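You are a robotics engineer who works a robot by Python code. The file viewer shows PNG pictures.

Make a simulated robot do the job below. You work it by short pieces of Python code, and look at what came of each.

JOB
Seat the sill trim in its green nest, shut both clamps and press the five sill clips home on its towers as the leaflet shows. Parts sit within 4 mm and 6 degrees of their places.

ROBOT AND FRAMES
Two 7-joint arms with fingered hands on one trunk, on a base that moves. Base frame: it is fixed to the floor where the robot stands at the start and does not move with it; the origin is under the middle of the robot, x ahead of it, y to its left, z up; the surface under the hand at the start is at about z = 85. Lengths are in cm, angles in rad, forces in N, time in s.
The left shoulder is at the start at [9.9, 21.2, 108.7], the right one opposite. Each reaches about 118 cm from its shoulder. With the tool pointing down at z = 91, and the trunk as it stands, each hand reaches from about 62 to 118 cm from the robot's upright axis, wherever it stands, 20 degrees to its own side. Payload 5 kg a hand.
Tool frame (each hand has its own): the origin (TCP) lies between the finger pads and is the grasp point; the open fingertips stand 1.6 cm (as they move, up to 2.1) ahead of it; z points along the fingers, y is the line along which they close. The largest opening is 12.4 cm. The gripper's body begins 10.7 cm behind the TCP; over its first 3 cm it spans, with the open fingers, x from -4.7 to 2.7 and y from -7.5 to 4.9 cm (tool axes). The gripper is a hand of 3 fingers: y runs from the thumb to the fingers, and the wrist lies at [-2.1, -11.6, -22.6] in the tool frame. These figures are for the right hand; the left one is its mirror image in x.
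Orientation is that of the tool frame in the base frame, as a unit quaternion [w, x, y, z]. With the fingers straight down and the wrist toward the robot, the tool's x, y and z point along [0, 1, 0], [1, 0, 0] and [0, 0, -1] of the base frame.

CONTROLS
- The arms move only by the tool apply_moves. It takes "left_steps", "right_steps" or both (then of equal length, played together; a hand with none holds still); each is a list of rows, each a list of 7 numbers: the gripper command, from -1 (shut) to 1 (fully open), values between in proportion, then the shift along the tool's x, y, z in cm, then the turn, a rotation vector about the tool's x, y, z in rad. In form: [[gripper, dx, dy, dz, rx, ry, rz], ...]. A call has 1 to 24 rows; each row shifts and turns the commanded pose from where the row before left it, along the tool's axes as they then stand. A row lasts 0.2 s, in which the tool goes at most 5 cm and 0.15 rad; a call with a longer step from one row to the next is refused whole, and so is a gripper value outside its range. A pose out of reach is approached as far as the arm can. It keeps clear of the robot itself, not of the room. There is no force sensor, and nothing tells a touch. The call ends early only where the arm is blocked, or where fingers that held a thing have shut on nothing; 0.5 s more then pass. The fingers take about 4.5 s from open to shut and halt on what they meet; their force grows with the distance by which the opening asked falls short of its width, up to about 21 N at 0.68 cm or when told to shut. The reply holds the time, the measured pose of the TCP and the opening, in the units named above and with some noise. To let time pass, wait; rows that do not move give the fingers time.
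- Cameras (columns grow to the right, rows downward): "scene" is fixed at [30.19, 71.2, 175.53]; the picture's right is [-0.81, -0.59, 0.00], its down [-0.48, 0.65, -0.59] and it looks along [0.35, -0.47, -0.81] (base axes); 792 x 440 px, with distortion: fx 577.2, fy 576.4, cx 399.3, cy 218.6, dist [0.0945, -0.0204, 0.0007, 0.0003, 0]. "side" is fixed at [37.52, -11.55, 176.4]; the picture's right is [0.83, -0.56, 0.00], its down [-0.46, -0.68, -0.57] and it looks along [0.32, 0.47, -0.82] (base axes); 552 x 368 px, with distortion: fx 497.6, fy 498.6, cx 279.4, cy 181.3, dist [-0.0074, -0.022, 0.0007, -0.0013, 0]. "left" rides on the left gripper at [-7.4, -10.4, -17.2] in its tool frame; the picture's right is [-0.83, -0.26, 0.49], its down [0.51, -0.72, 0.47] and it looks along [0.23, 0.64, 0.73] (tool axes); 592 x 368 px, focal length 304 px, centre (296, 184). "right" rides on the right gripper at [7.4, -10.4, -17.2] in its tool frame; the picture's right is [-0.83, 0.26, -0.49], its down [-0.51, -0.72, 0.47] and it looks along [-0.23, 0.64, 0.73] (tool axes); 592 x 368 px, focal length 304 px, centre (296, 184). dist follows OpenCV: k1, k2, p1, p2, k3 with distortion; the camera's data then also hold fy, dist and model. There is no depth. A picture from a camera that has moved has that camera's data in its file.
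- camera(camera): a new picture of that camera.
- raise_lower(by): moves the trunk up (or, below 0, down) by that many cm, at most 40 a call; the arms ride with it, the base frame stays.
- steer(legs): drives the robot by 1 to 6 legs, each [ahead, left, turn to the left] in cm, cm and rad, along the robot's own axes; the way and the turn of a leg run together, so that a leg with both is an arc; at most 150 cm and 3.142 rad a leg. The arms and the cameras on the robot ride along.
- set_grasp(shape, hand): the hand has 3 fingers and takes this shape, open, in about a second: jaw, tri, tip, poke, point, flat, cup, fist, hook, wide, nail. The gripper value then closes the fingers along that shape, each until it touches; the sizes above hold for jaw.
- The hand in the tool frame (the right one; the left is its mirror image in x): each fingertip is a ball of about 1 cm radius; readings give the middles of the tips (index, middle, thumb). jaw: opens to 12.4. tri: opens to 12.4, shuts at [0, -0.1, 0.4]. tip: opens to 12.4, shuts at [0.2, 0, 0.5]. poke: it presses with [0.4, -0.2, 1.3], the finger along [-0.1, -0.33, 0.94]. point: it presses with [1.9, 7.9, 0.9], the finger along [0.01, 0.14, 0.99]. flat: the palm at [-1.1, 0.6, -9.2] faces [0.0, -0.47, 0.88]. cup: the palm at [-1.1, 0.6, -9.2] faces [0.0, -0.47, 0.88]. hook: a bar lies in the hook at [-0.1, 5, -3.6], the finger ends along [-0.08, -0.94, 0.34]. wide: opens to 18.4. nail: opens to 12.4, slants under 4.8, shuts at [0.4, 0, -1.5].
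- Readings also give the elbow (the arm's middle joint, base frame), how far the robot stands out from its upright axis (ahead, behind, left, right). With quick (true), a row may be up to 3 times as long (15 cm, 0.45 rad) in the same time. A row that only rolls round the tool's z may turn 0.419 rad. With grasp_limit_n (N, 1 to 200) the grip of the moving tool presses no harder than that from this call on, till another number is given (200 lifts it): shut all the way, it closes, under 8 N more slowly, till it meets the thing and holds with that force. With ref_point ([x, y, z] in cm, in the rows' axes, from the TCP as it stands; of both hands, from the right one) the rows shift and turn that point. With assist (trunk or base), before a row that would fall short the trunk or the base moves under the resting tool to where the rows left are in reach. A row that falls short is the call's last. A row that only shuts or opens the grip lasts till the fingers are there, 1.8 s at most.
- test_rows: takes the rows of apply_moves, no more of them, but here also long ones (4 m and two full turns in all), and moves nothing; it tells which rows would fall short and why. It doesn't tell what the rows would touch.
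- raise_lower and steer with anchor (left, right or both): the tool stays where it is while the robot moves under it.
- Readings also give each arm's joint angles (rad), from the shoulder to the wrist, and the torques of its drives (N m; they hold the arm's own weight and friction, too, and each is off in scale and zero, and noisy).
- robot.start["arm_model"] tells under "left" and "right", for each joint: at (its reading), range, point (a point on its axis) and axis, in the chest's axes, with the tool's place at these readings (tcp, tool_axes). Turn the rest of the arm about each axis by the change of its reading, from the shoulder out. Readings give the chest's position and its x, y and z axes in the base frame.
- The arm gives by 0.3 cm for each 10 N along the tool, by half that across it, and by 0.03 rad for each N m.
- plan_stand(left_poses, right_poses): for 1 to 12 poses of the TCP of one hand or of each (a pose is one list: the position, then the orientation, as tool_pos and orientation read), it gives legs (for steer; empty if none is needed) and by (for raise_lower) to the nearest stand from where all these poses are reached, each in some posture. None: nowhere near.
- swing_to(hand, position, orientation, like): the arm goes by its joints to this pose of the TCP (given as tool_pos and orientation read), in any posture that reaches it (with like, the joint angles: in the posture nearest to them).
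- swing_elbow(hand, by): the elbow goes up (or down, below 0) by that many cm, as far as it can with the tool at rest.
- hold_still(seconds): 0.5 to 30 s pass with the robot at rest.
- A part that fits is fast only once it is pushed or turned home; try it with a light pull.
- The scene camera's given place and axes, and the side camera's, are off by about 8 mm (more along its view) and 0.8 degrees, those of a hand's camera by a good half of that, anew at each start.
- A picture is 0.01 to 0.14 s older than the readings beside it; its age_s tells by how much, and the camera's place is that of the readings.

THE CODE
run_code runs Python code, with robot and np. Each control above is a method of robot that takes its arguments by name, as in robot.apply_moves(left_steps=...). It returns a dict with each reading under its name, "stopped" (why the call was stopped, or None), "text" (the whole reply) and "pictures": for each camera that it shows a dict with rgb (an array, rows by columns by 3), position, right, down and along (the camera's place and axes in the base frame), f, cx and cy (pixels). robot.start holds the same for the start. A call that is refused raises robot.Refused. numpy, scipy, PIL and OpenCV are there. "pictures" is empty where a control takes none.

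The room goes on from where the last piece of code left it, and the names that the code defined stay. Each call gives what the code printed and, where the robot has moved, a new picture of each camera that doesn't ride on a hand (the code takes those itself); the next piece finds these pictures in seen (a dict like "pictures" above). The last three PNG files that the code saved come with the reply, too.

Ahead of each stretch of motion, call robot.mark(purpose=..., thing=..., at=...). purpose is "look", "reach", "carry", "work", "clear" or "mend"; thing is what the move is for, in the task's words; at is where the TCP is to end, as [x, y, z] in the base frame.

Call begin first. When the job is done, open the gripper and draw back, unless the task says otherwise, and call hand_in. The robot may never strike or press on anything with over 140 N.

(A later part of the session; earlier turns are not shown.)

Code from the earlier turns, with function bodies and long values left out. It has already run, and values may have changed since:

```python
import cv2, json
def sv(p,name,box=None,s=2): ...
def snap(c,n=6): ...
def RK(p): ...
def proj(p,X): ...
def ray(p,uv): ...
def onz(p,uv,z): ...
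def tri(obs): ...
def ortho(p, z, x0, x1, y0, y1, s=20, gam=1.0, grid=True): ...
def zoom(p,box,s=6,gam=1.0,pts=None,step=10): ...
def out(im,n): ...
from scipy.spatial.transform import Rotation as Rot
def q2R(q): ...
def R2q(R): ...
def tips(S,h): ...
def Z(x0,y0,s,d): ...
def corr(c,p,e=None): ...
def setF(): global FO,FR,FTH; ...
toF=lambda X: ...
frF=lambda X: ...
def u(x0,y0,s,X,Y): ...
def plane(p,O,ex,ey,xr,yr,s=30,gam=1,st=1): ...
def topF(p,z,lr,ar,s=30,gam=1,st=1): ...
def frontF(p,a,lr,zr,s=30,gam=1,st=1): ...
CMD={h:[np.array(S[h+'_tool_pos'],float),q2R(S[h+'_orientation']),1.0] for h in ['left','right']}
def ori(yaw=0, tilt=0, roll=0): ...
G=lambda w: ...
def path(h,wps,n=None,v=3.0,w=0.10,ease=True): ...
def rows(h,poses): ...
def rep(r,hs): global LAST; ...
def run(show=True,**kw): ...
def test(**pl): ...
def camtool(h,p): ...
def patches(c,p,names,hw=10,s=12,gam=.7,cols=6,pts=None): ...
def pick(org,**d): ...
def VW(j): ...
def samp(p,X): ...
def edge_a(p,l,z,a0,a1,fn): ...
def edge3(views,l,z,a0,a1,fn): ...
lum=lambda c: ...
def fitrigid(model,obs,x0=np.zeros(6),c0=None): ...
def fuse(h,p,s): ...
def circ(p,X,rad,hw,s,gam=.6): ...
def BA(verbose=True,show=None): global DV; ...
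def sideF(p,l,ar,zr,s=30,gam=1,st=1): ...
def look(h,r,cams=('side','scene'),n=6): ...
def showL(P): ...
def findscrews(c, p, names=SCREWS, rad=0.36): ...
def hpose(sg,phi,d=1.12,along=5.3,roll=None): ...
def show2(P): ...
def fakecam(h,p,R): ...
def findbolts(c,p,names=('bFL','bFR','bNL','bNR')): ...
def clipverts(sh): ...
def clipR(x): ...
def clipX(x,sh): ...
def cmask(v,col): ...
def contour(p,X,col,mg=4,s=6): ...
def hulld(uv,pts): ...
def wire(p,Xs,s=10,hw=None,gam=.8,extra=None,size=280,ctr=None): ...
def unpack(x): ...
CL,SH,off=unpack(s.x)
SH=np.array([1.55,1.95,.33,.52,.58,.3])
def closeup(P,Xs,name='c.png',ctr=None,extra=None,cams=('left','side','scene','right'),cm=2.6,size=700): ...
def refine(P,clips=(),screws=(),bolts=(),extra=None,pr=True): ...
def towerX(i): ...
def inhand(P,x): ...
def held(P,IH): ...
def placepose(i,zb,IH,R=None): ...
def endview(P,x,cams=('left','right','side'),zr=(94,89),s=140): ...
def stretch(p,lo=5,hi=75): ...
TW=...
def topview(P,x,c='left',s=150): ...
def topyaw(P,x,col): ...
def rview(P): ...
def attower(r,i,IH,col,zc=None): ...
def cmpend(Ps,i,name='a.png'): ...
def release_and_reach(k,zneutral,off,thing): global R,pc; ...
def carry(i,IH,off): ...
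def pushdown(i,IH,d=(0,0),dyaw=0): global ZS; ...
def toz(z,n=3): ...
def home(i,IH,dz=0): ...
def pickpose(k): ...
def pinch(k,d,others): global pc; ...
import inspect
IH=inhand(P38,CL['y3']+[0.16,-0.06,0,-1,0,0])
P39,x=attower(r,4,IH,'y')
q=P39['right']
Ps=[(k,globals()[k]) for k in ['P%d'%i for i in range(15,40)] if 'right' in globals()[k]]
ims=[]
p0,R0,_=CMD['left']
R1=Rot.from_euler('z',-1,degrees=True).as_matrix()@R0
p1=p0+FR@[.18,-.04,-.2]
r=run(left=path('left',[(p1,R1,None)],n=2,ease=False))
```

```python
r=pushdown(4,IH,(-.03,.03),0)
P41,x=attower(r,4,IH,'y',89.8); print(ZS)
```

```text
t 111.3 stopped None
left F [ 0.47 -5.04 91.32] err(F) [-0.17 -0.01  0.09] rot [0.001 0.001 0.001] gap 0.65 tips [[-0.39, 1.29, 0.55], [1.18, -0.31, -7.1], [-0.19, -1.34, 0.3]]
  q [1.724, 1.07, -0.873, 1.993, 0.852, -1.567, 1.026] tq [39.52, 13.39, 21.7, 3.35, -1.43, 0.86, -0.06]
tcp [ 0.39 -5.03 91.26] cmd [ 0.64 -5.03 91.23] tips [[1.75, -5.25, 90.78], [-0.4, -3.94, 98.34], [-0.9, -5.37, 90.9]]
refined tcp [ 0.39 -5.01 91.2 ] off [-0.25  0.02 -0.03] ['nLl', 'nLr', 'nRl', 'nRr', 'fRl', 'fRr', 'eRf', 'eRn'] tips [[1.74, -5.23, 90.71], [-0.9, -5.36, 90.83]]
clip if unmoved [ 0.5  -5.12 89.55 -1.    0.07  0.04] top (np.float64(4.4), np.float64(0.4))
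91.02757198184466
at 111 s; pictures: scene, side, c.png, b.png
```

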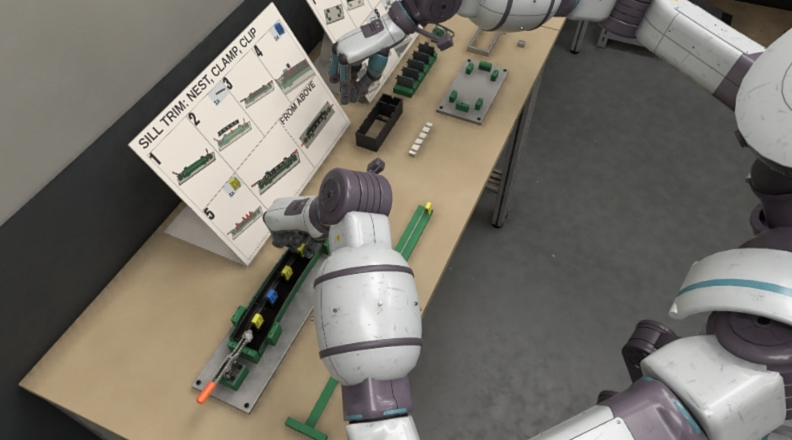

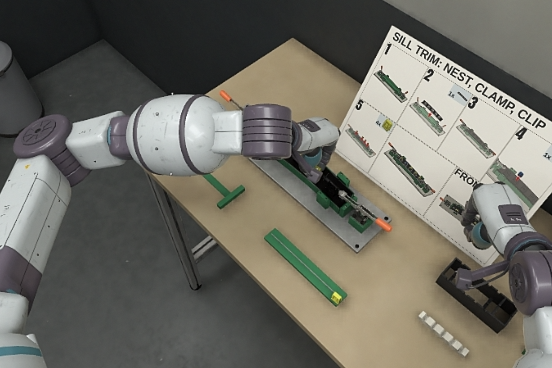

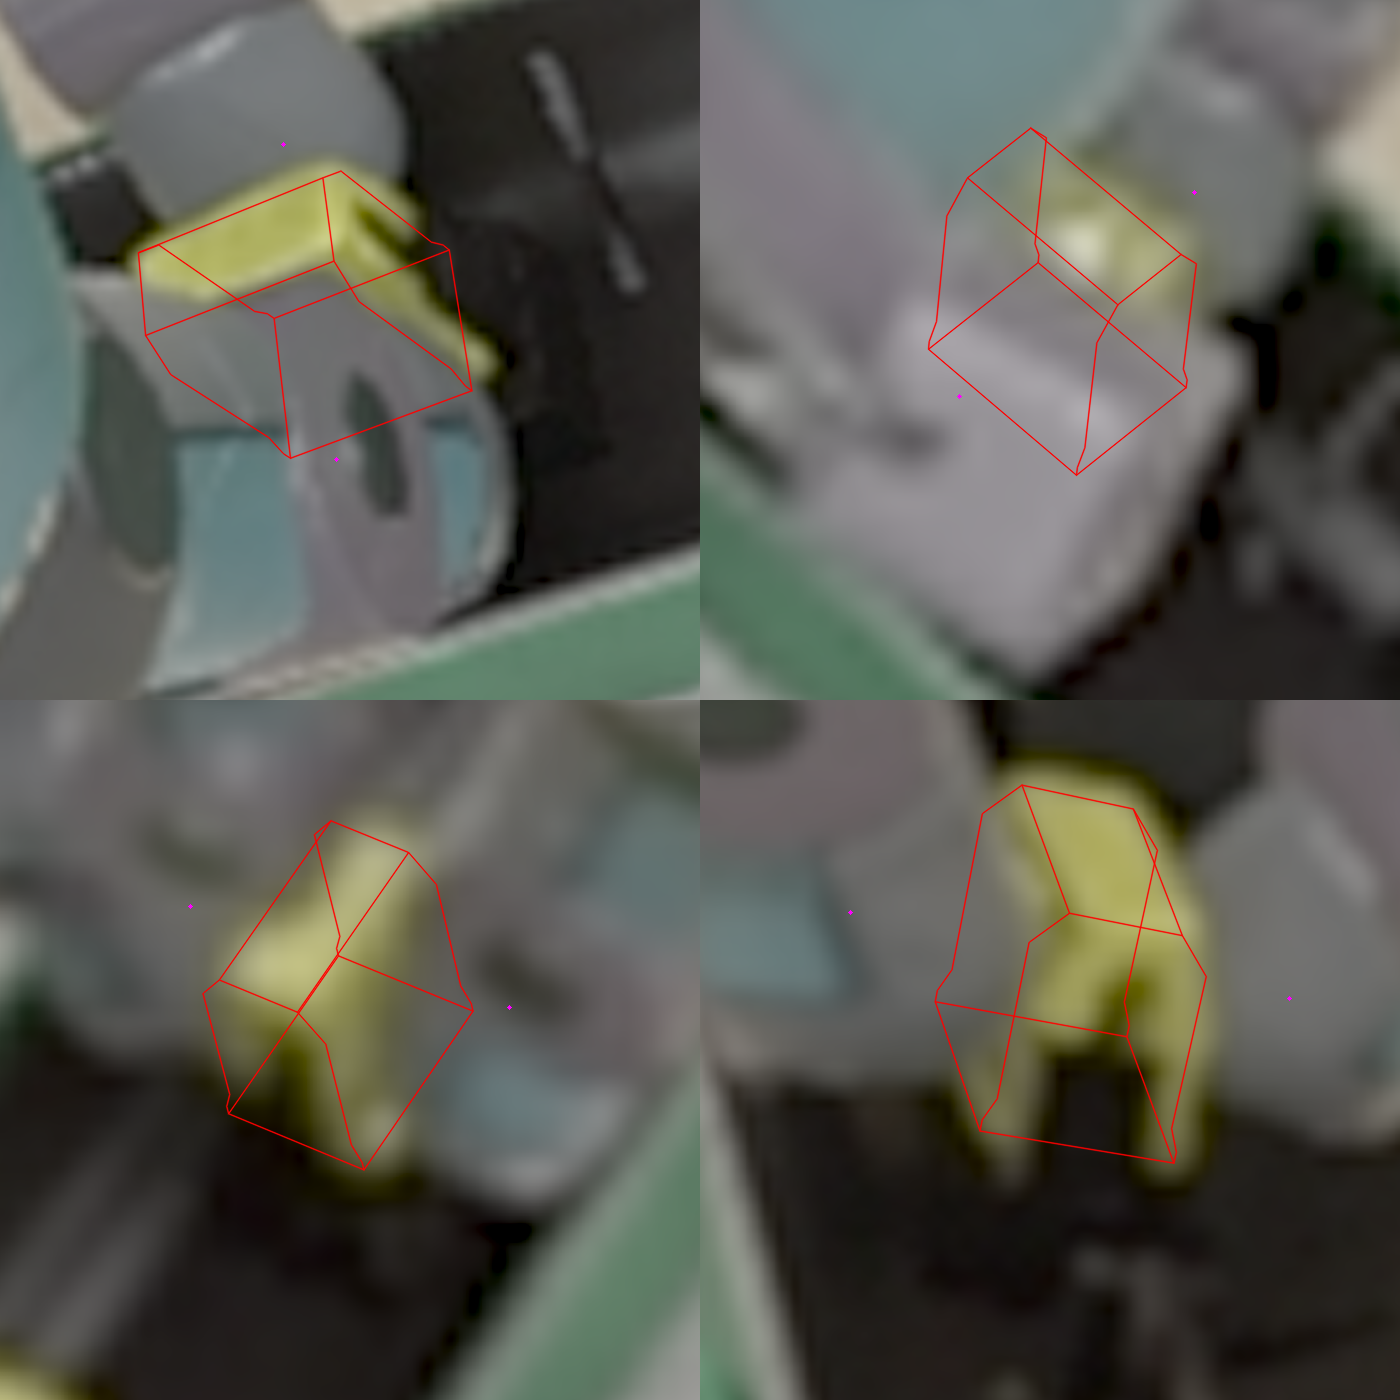

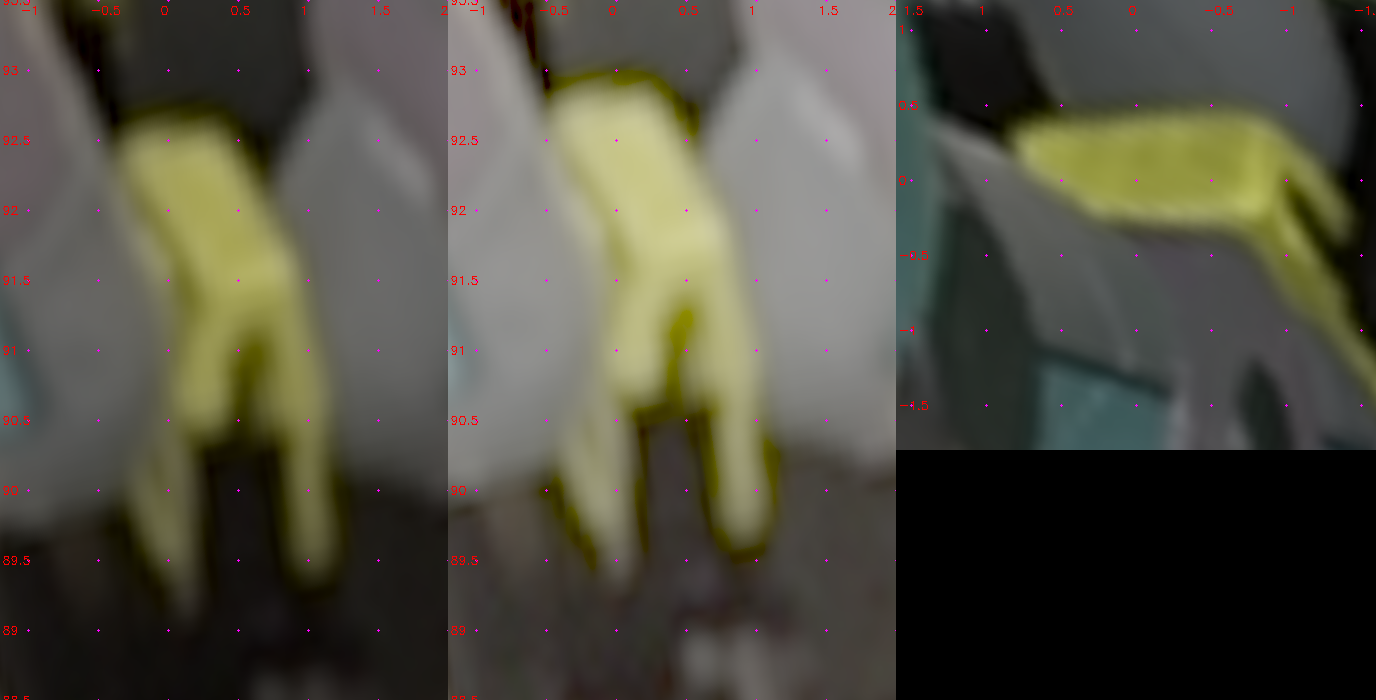

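```python
P42,P43=home(4,IH,0.03)
```

```text
t 112.2 stopped None
left F [ 0.42 -5.01 91.02] err(F) [-0.22  0.02  0.41] rot [-0.003 -0.001 -0.   ] gap 0.59 tips [[-0.39, 1.29, 0.55], [1.18, -0.31, -7.1], [-0.13, -1.22, 0.37]]
  q [1.731, 1.075, -0.894, 1.993, 0.85, -1.553, 1.035] tq [35.9, 10.75, 16.71, 1.69, -0.8, 0.81, 0.08]
tcp [ 0.38 -5.   91.03] cmd [ 0.64 -5.03 90.61] tips [[1.74, -5.23, 90.55], [-0.45, -3.91, 98.1], [-0.79, -5.28, 90.6]]
refined tcp [ 0.4  -4.99 91.02] off [-0.24  0.04  0.41] ['nLl', 'nLr', 'nRl', 'nRr', 'fRl', 'fRr', 'eRf', 'eRn'] tips [[1.75, -5.22, 90.54], [-0.78, -5.27, 90.58]]
clip if unmoved [ 0.51 -5.11 89.37 -0.96 -0.2   0.  ] top (np.float64(3.9), np.float64(0.38))
t 113.1 stopped None
left F [ 0.36 -4.99 91.14] err(F) [-0.28  0.04 -0.34] rot [0.003 0.    0.001] gap 0.54 tips [[-0.39, 1.29, 0.55], [1.18, -0.31, -7.1], [-0.11, -1.39, 0.43]]
  q [1.735, 1.073, -0.89, 1.993, 0.855, -1.562, 1.033] tq [47.39, 12.8, 24.65, 4.75, -2.34, 1.69, 0.03]
tcp [ 0.43 -5.02 91.17] cmd [ 0.64 -5.03 91.48] tips [[1.78, -5.25, 90.68], [-0.35, -3.94, 98.25], [-0.91, -5.3, 90.67]]
refined tcp [ 0.4  -5.   91.15] off [-0.24  0.03 -0.33] ['nLl', 'nLr', 'nRl', 'nRr', 'fRr', 'eRf', 'eRn'] tips [[1.75, -5.23, 90.66], [-0.95, -5.28, 90.65]]
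clip if unmoved [ 0.5  -5.11 89.5  -0.98  0.16  0.04] top (np.float64(5.2), np.float64(0.3))
at 113 s; pictures: scene, side, c.png, b.png, a.png
```

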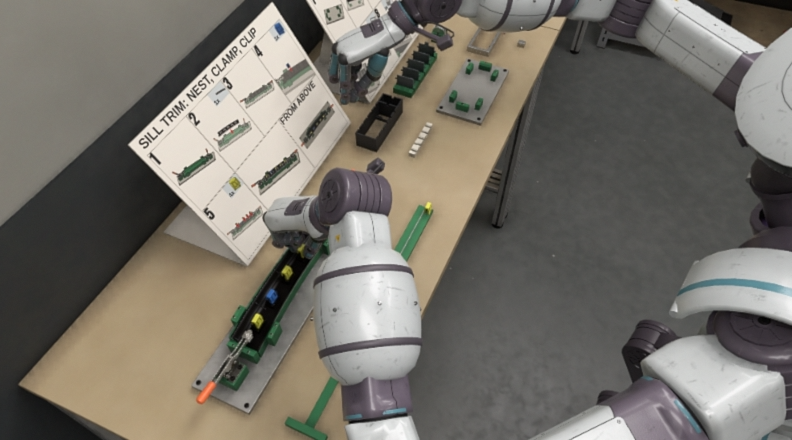

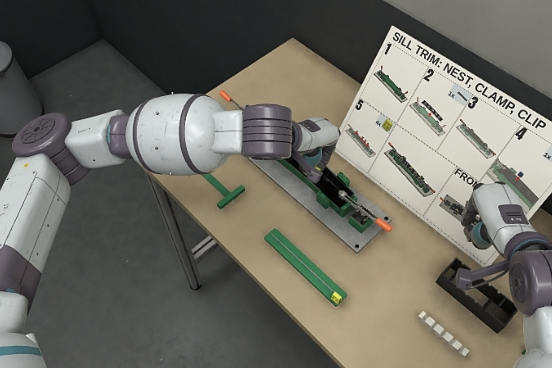

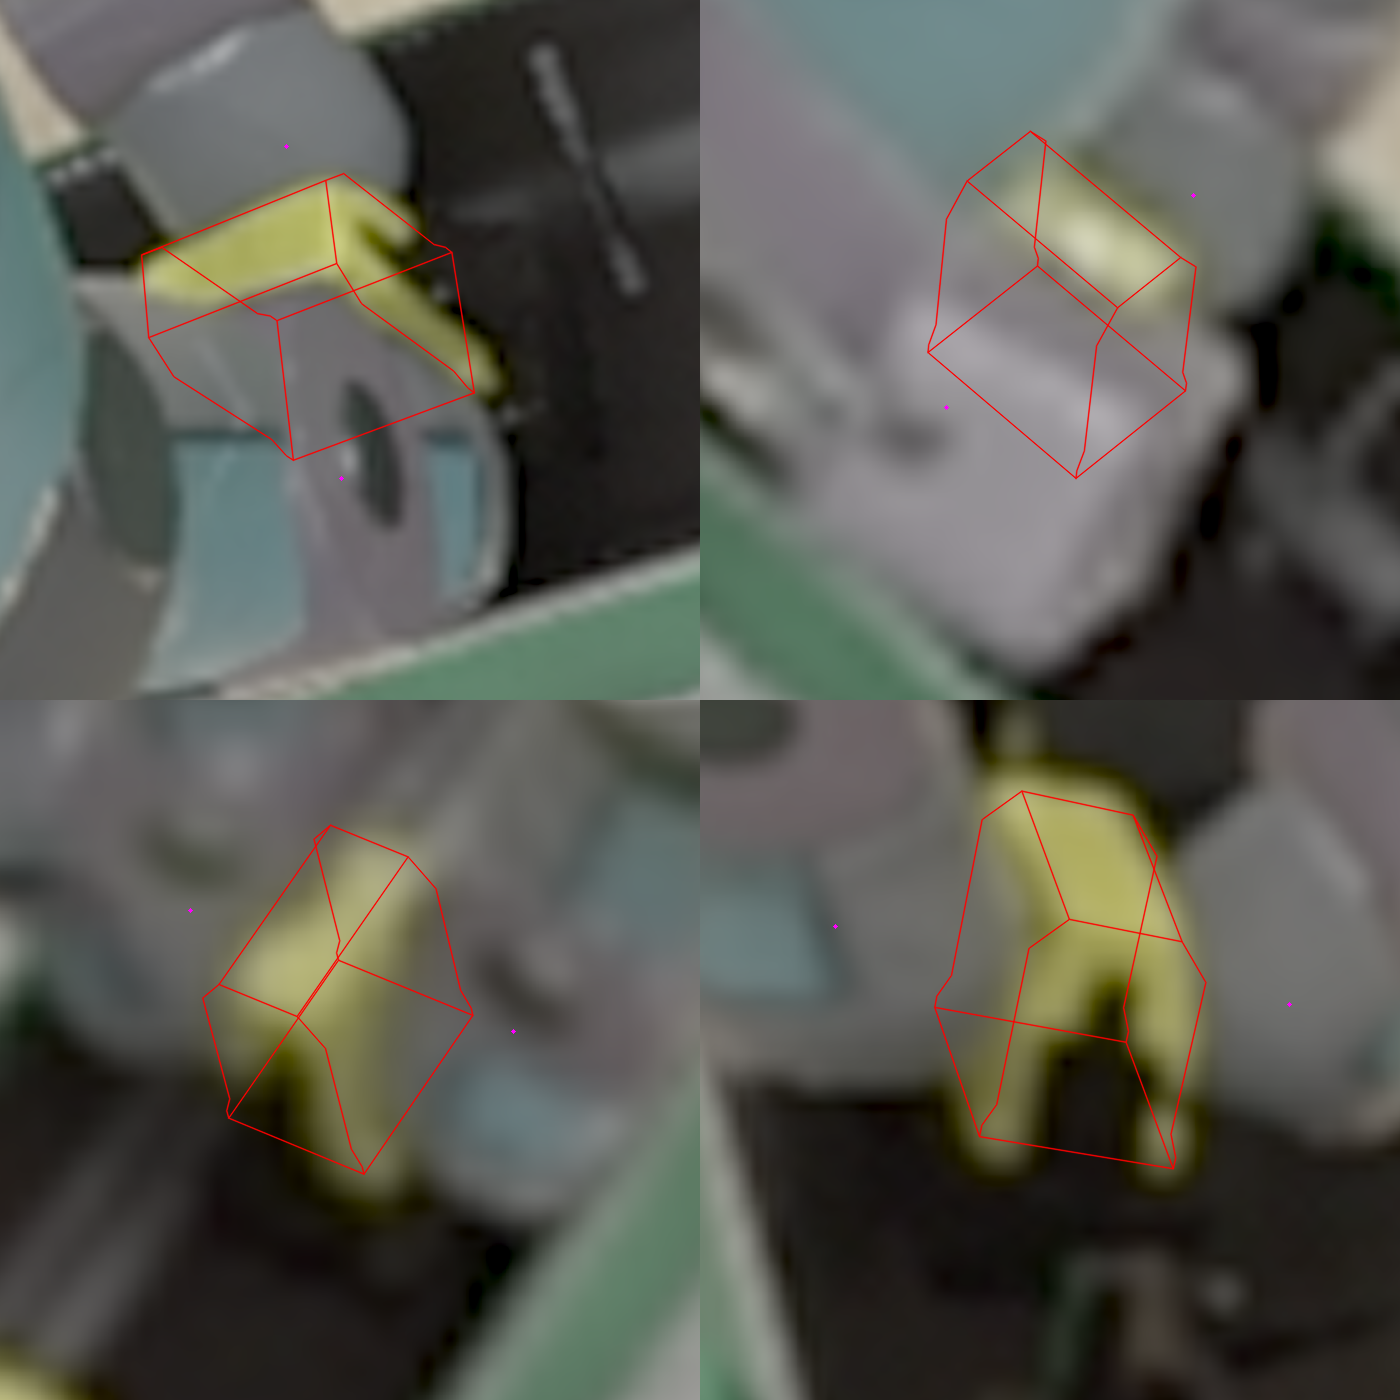

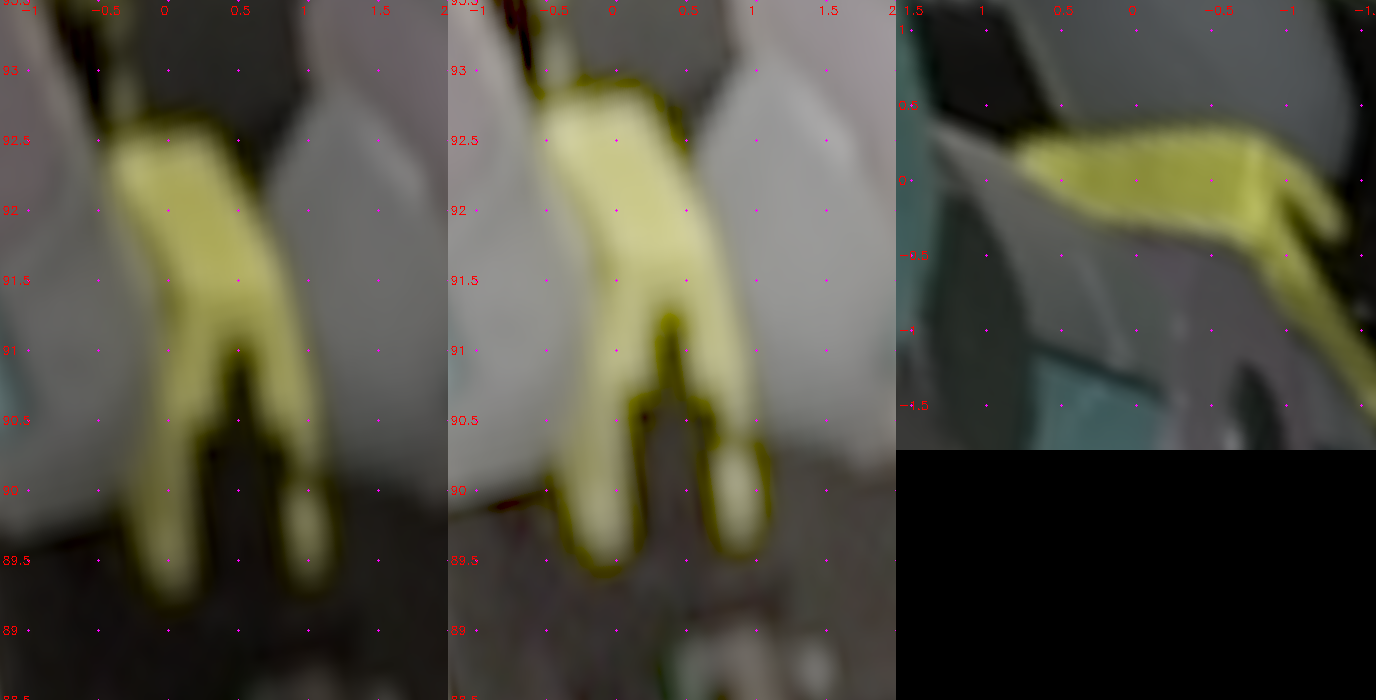

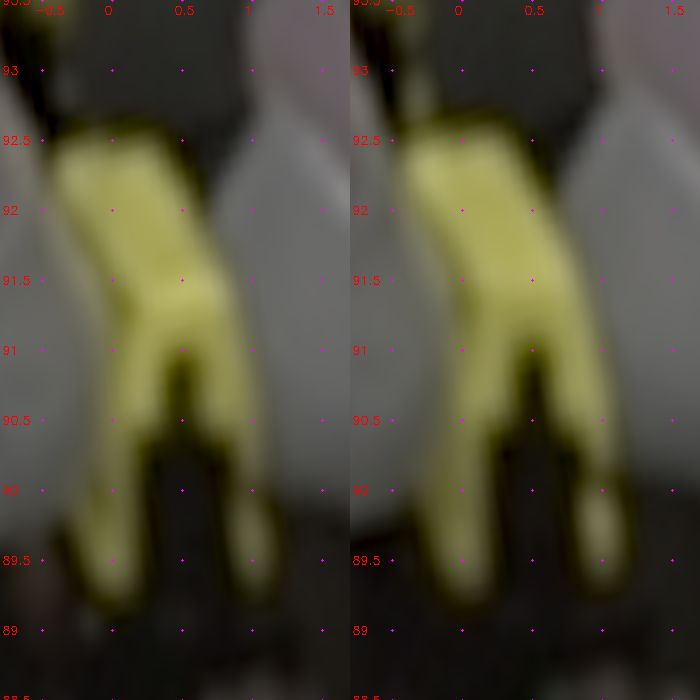

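```python
p,R=pickpose('y4')
print(test(left=[(CMD['left'][0]+[0,0,3],CMD['left'][1],-1),(p+[0,0,4],R,-1),(p+[.4,0,0],R,-1)]))
```

```text
every row is in reach
left fingertips at the last pose, as now bent (base frame): [[66.6, 11.7, 87.0], [64.2, 12.5, 94.5], [64.0, 11.0, 86.9]]
None
at 113 s; pictures: scene, side
```

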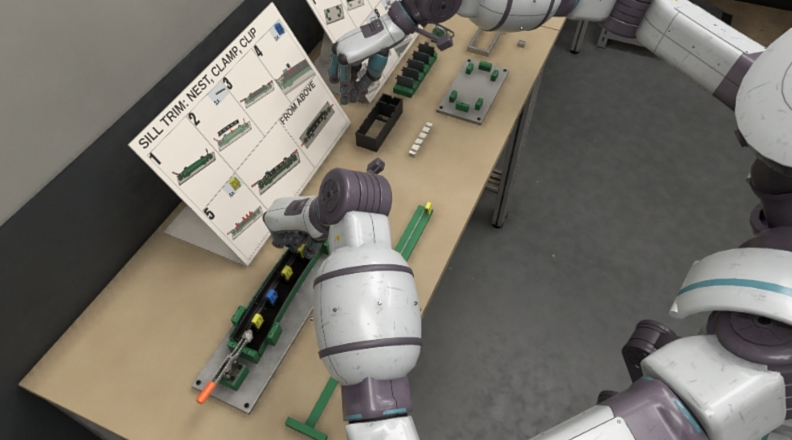

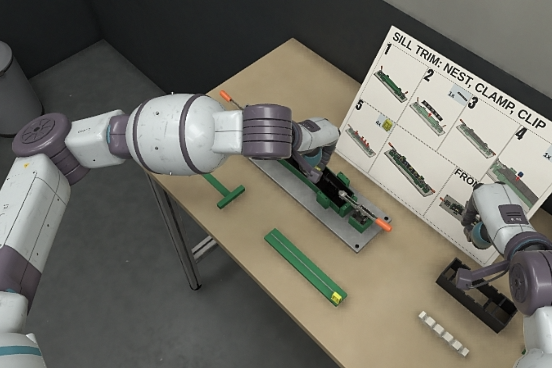

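```python
p0,R0,_=CMD['left']; pn=np.r_[p0[:2],91.1]; pc_=p-FR@np.array([-.46,.06,.03]); mid=pn*.45+pc_*.55; mid[2]=94
pp=path('left',[(pn+[0,0,2.8],R0,None),(mid,R,None),(pc_+[0,0,2.8],R,None),(pc_,R,None)],v=1.9)
print(np.round([toF(a[0]) for a in pp],1))
out(frontF(corr('side',P43['side']),0,(-2,-32),(100,84),40,.8,2),'a.png')
```

```text
[[  0.6  -5.   92.3]
 [  0.6  -5.   93.4]
 [  0.6  -5.   93.9]
 [  0.5  -5.2  93.9]
 [  0.1  -5.8  93.9]
 [ -0.6  -6.7  94. ]
 [ -1.6  -8.   94. ]
 [ -2.8  -9.6  94. ]
 [ -4.2 -11.4  94. ]
 [ -5.6 -13.3  94. ]
 [ -7.  -15.1  94. ]
 [ -8.2 -16.7  94. ]
 [ -9.4 -18.3  93.9]
 [-10.7 -20.   93.6]
 [-12.  -21.8  93.2]
 [-13.2 -23.4  92.6]
 [-14.2 -24.6  92. ]
 [-14.9 -25.5  91.4]
 [-15.2 -26.   90.7]
 [-15.3 -26.1  90.1]
 [-15.3 -26.1  89.2]
 [-15.3 -26.1  88.2]
 [-15.3 -26.1  87.4]]
at 113 s; pictures: a.png
```

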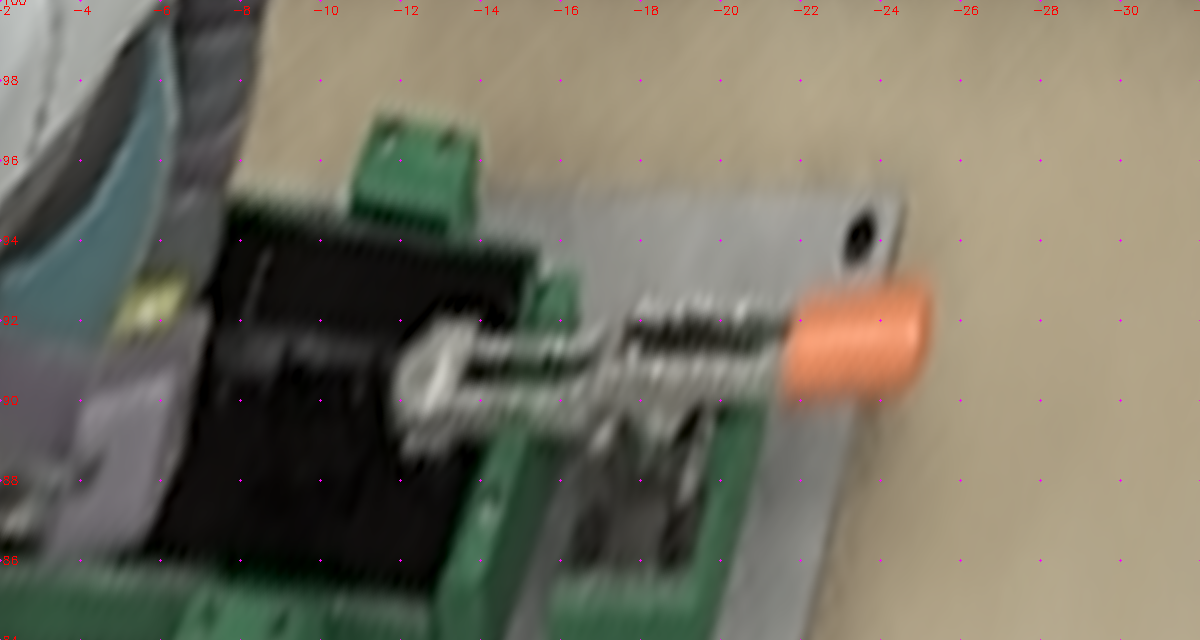

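```python
r=release_and_reach('y4',91.1,[-.46,.06,.03],'yellow sill clip')
P44=look('left',r)
refine(P44,['y4'],bolts=['bNR','bFR'])
closeup(P44,[clipX(CL['y4'],SH)]); print(topyaw(P44,CL['y4'],'y'))
out(topview(P44,CL['y4']),'b.png'); showL(P44)
```

```text
t 114.9 stopped None
open 2.21 [[-0.21, 1.92, 0.46], [1.16, -0.48, -5.88], [0.04, -2.17, 0.29]]
t 120.0 stopped None
left F [-15.71 -26.06  87.41] err(F) [-0.38  0.08 -0.  ] rot [0.005 0.001 0.002] gap 2.3 tips [[-0.21, 1.92, 0.46], [1.35, -0.41, -5.74], [0.04, -2.17, 0.29]]
  q [2.072, 0.792, -1.415, 2.297, 0.853, -1.829, 1.717] tq [44.21, 2.55, 20.11, 2.0, -1.77, 0.13, 0.04]
want [-15.79 -26.08  87.44]
tcp [-15.67 -26.1   87.41] cmd [-15.33 -26.14  87.41] tips [[-13.72, -25.98, 87.04], [-16.58, -24.88, 93.12], [-17.8, -26.42, 87.01]]
refined tcp [-15.85 -26.08  87.36] off [-0.52  0.06 -0.05] ['bFR'] tips [[-13.9, -25.96, 86.99], [-17.97, -26.4, 86.96]]
(np.float64(3.9), np.float64(0.32))
at 120 s; pictures: scene, side, c.png, a.png, b.png
```

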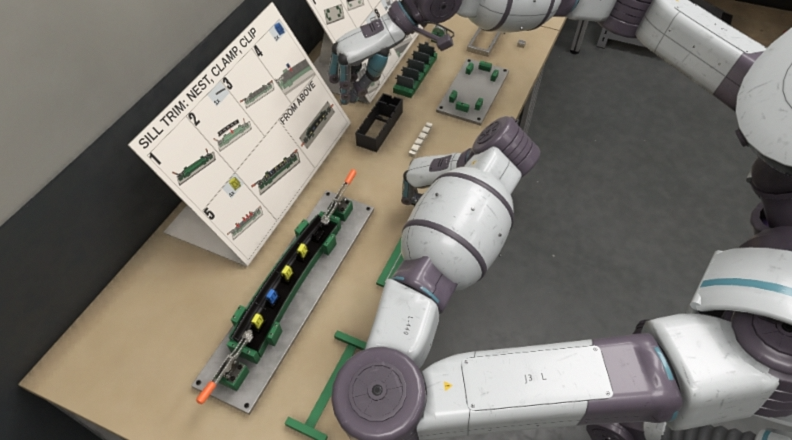

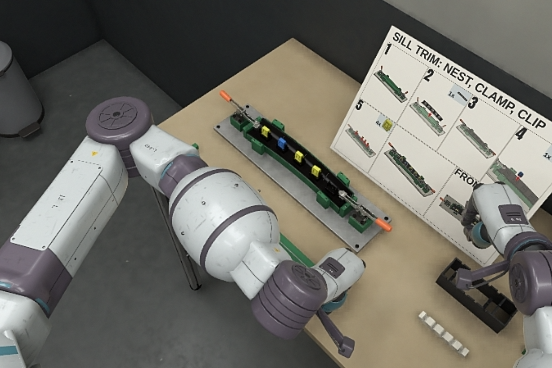

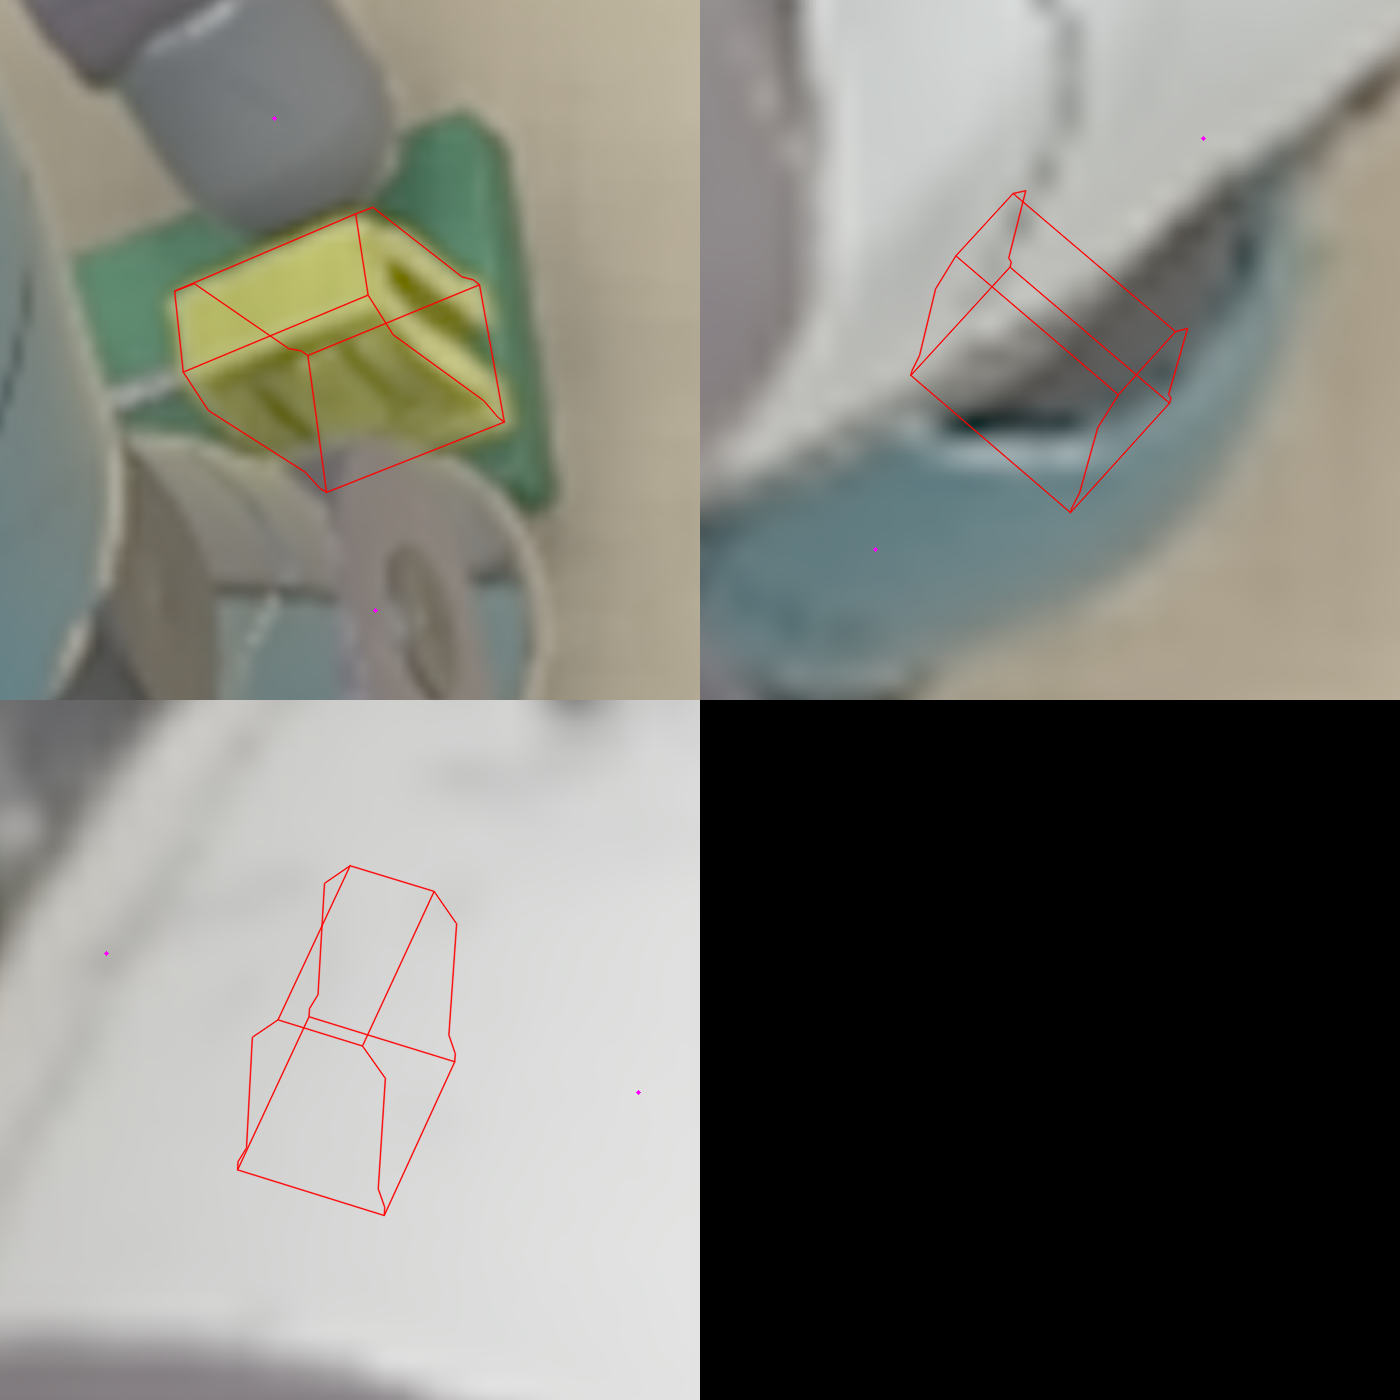

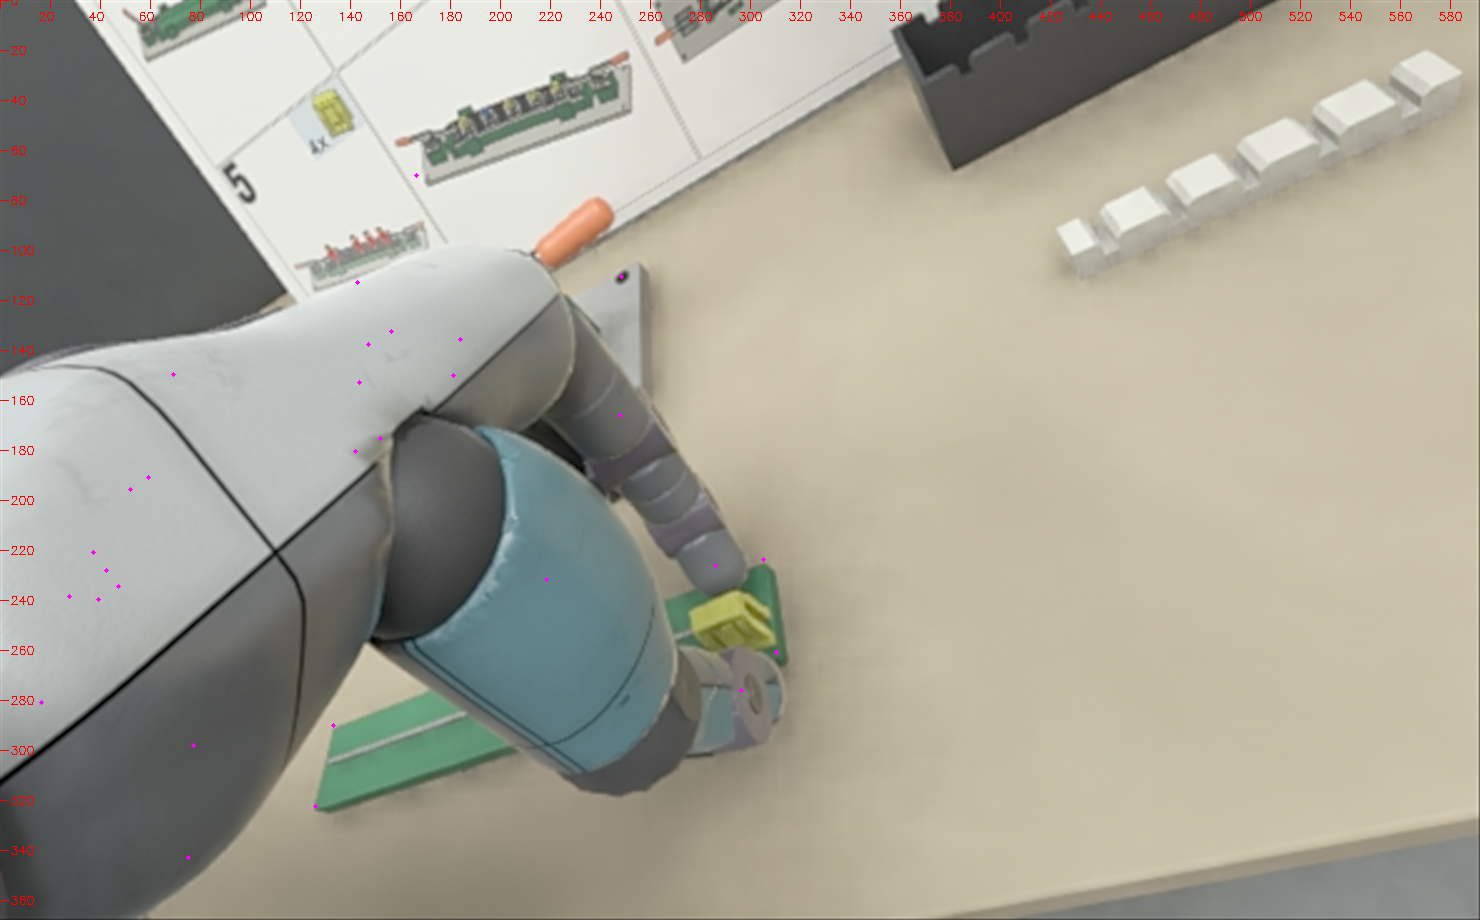

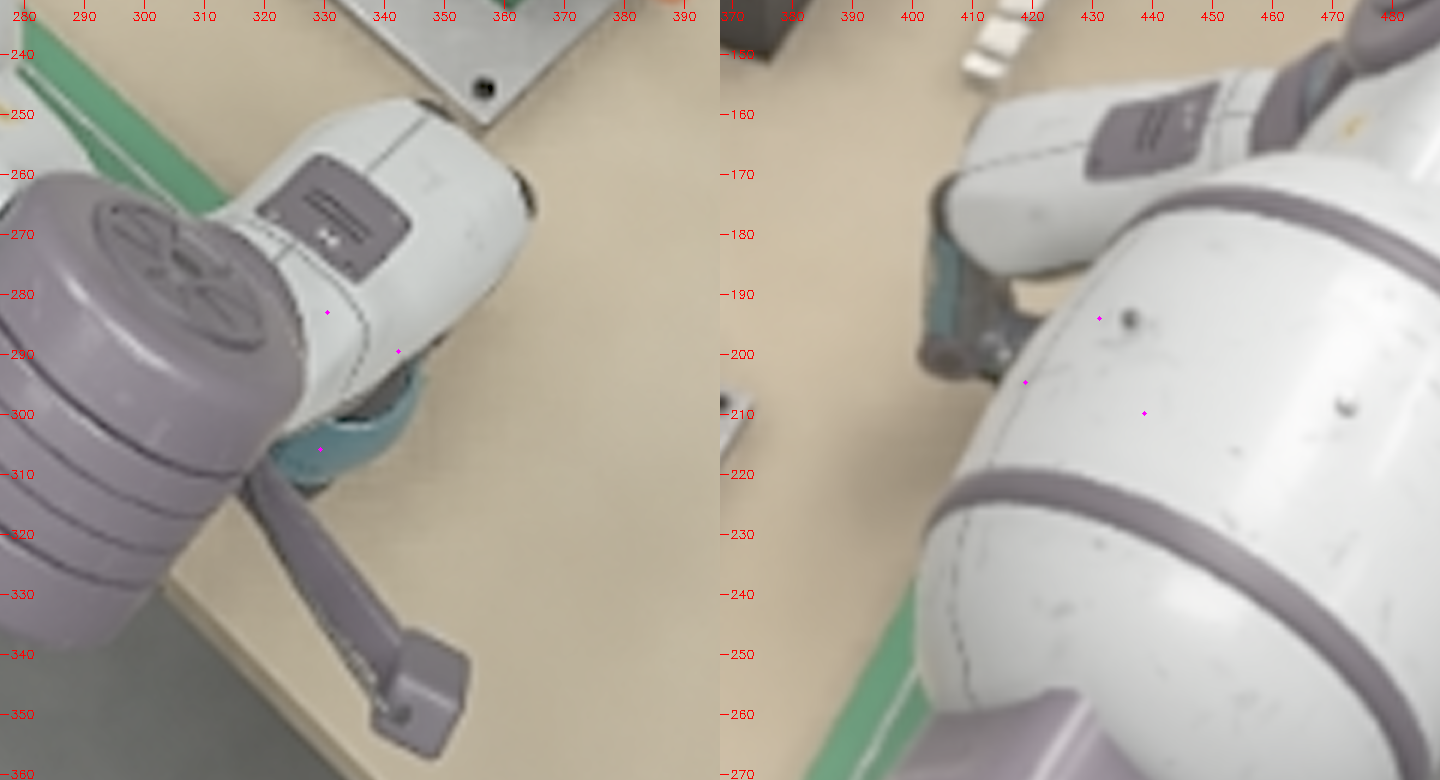

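```python
P45=pinch('y4',[0,0,0],[])
print(np.round(toF(P44['left']['tp']),2))
# same camera place as before the pinch: compare directly
q=dict(P44['left']); q['rgb']=P45['left']['rgb']; q['f32']=P45['left']['f32']
a=P44['left']['f32'][0:110,330:590].mean(-1); b=P45['left']['f32'][0:110,330:590].mean(-1)
W=np.eye(2,3,dtype=np.float32); cv2.findTransformECC(a,b,W,cv2.MOTION_TRANSLATION,(3,50,1e-5),None,1); print(W)
a=P44['left']['f32'][285:330,120:170].mean(-1); b=P45['left']['f32'][285:330,120:170].mean(-1)
W=np.eye(2,3,dtype=np.float32); cv2.findTransformECC(a,b,W,cv2.MOTION_TRANSLATION,(3,50,1e-5),None,1); print(W)
P45b=dict(P45); P45b['left']=q
closeup(P45b,[clipX(CL['y4'],SH)]); print(topyaw(P45b,CL['y4'],'y')); out(np.hstack([topview(P44,CL['y4']),topview(P45b,CL['y4'])]),'b.png')
```

```text
t 122.5 stopped None
left F [-15.71 -26.06  87.42] err(F) [-0.38  0.08  0.01] rot [ 0.005 -0.001  0.002] gap 1.49 tips [[-0.36, 1.29, 0.44], [1.27, -0.47, -6.81], [-0.04, -1.37, 0.23]]
  q [2.072, 0.792, -1.415, 2.297, 0.853, -1.829, 1.717] tq [44.99, 1.82, 20.97, 2.85, -1.83, 0.04, -0.15]
tcp [-15.67 -26.1   87.42] cmd [-15.33 -26.14  87.41] tips [[-14.32, -26.24, 87.05], [-16.68, -24.97, 94.2], [-17.0, -26.37, 87.12]]
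refined tcp [-15.67 -26.1   87.42] off [-0.34  0.04  0.01] [] tips [[-14.32, -26.24, 87.05], [-17.0, -26.37, 87.12]]
(np.float64(1.2), np.float64(0.64))
[-15.85 -26.08  87.36]
[[ 1.          0.         -0.22248414]
 [ 0.          1.          0.2147325 ]]
[[ 1.          0.          0.03468287]
 [ 0.          1.         -0.09156303]]
(np.float64(1.3), np.float64(0.42))
at 122 s; pictures: scene, side, c.png, b.png
```

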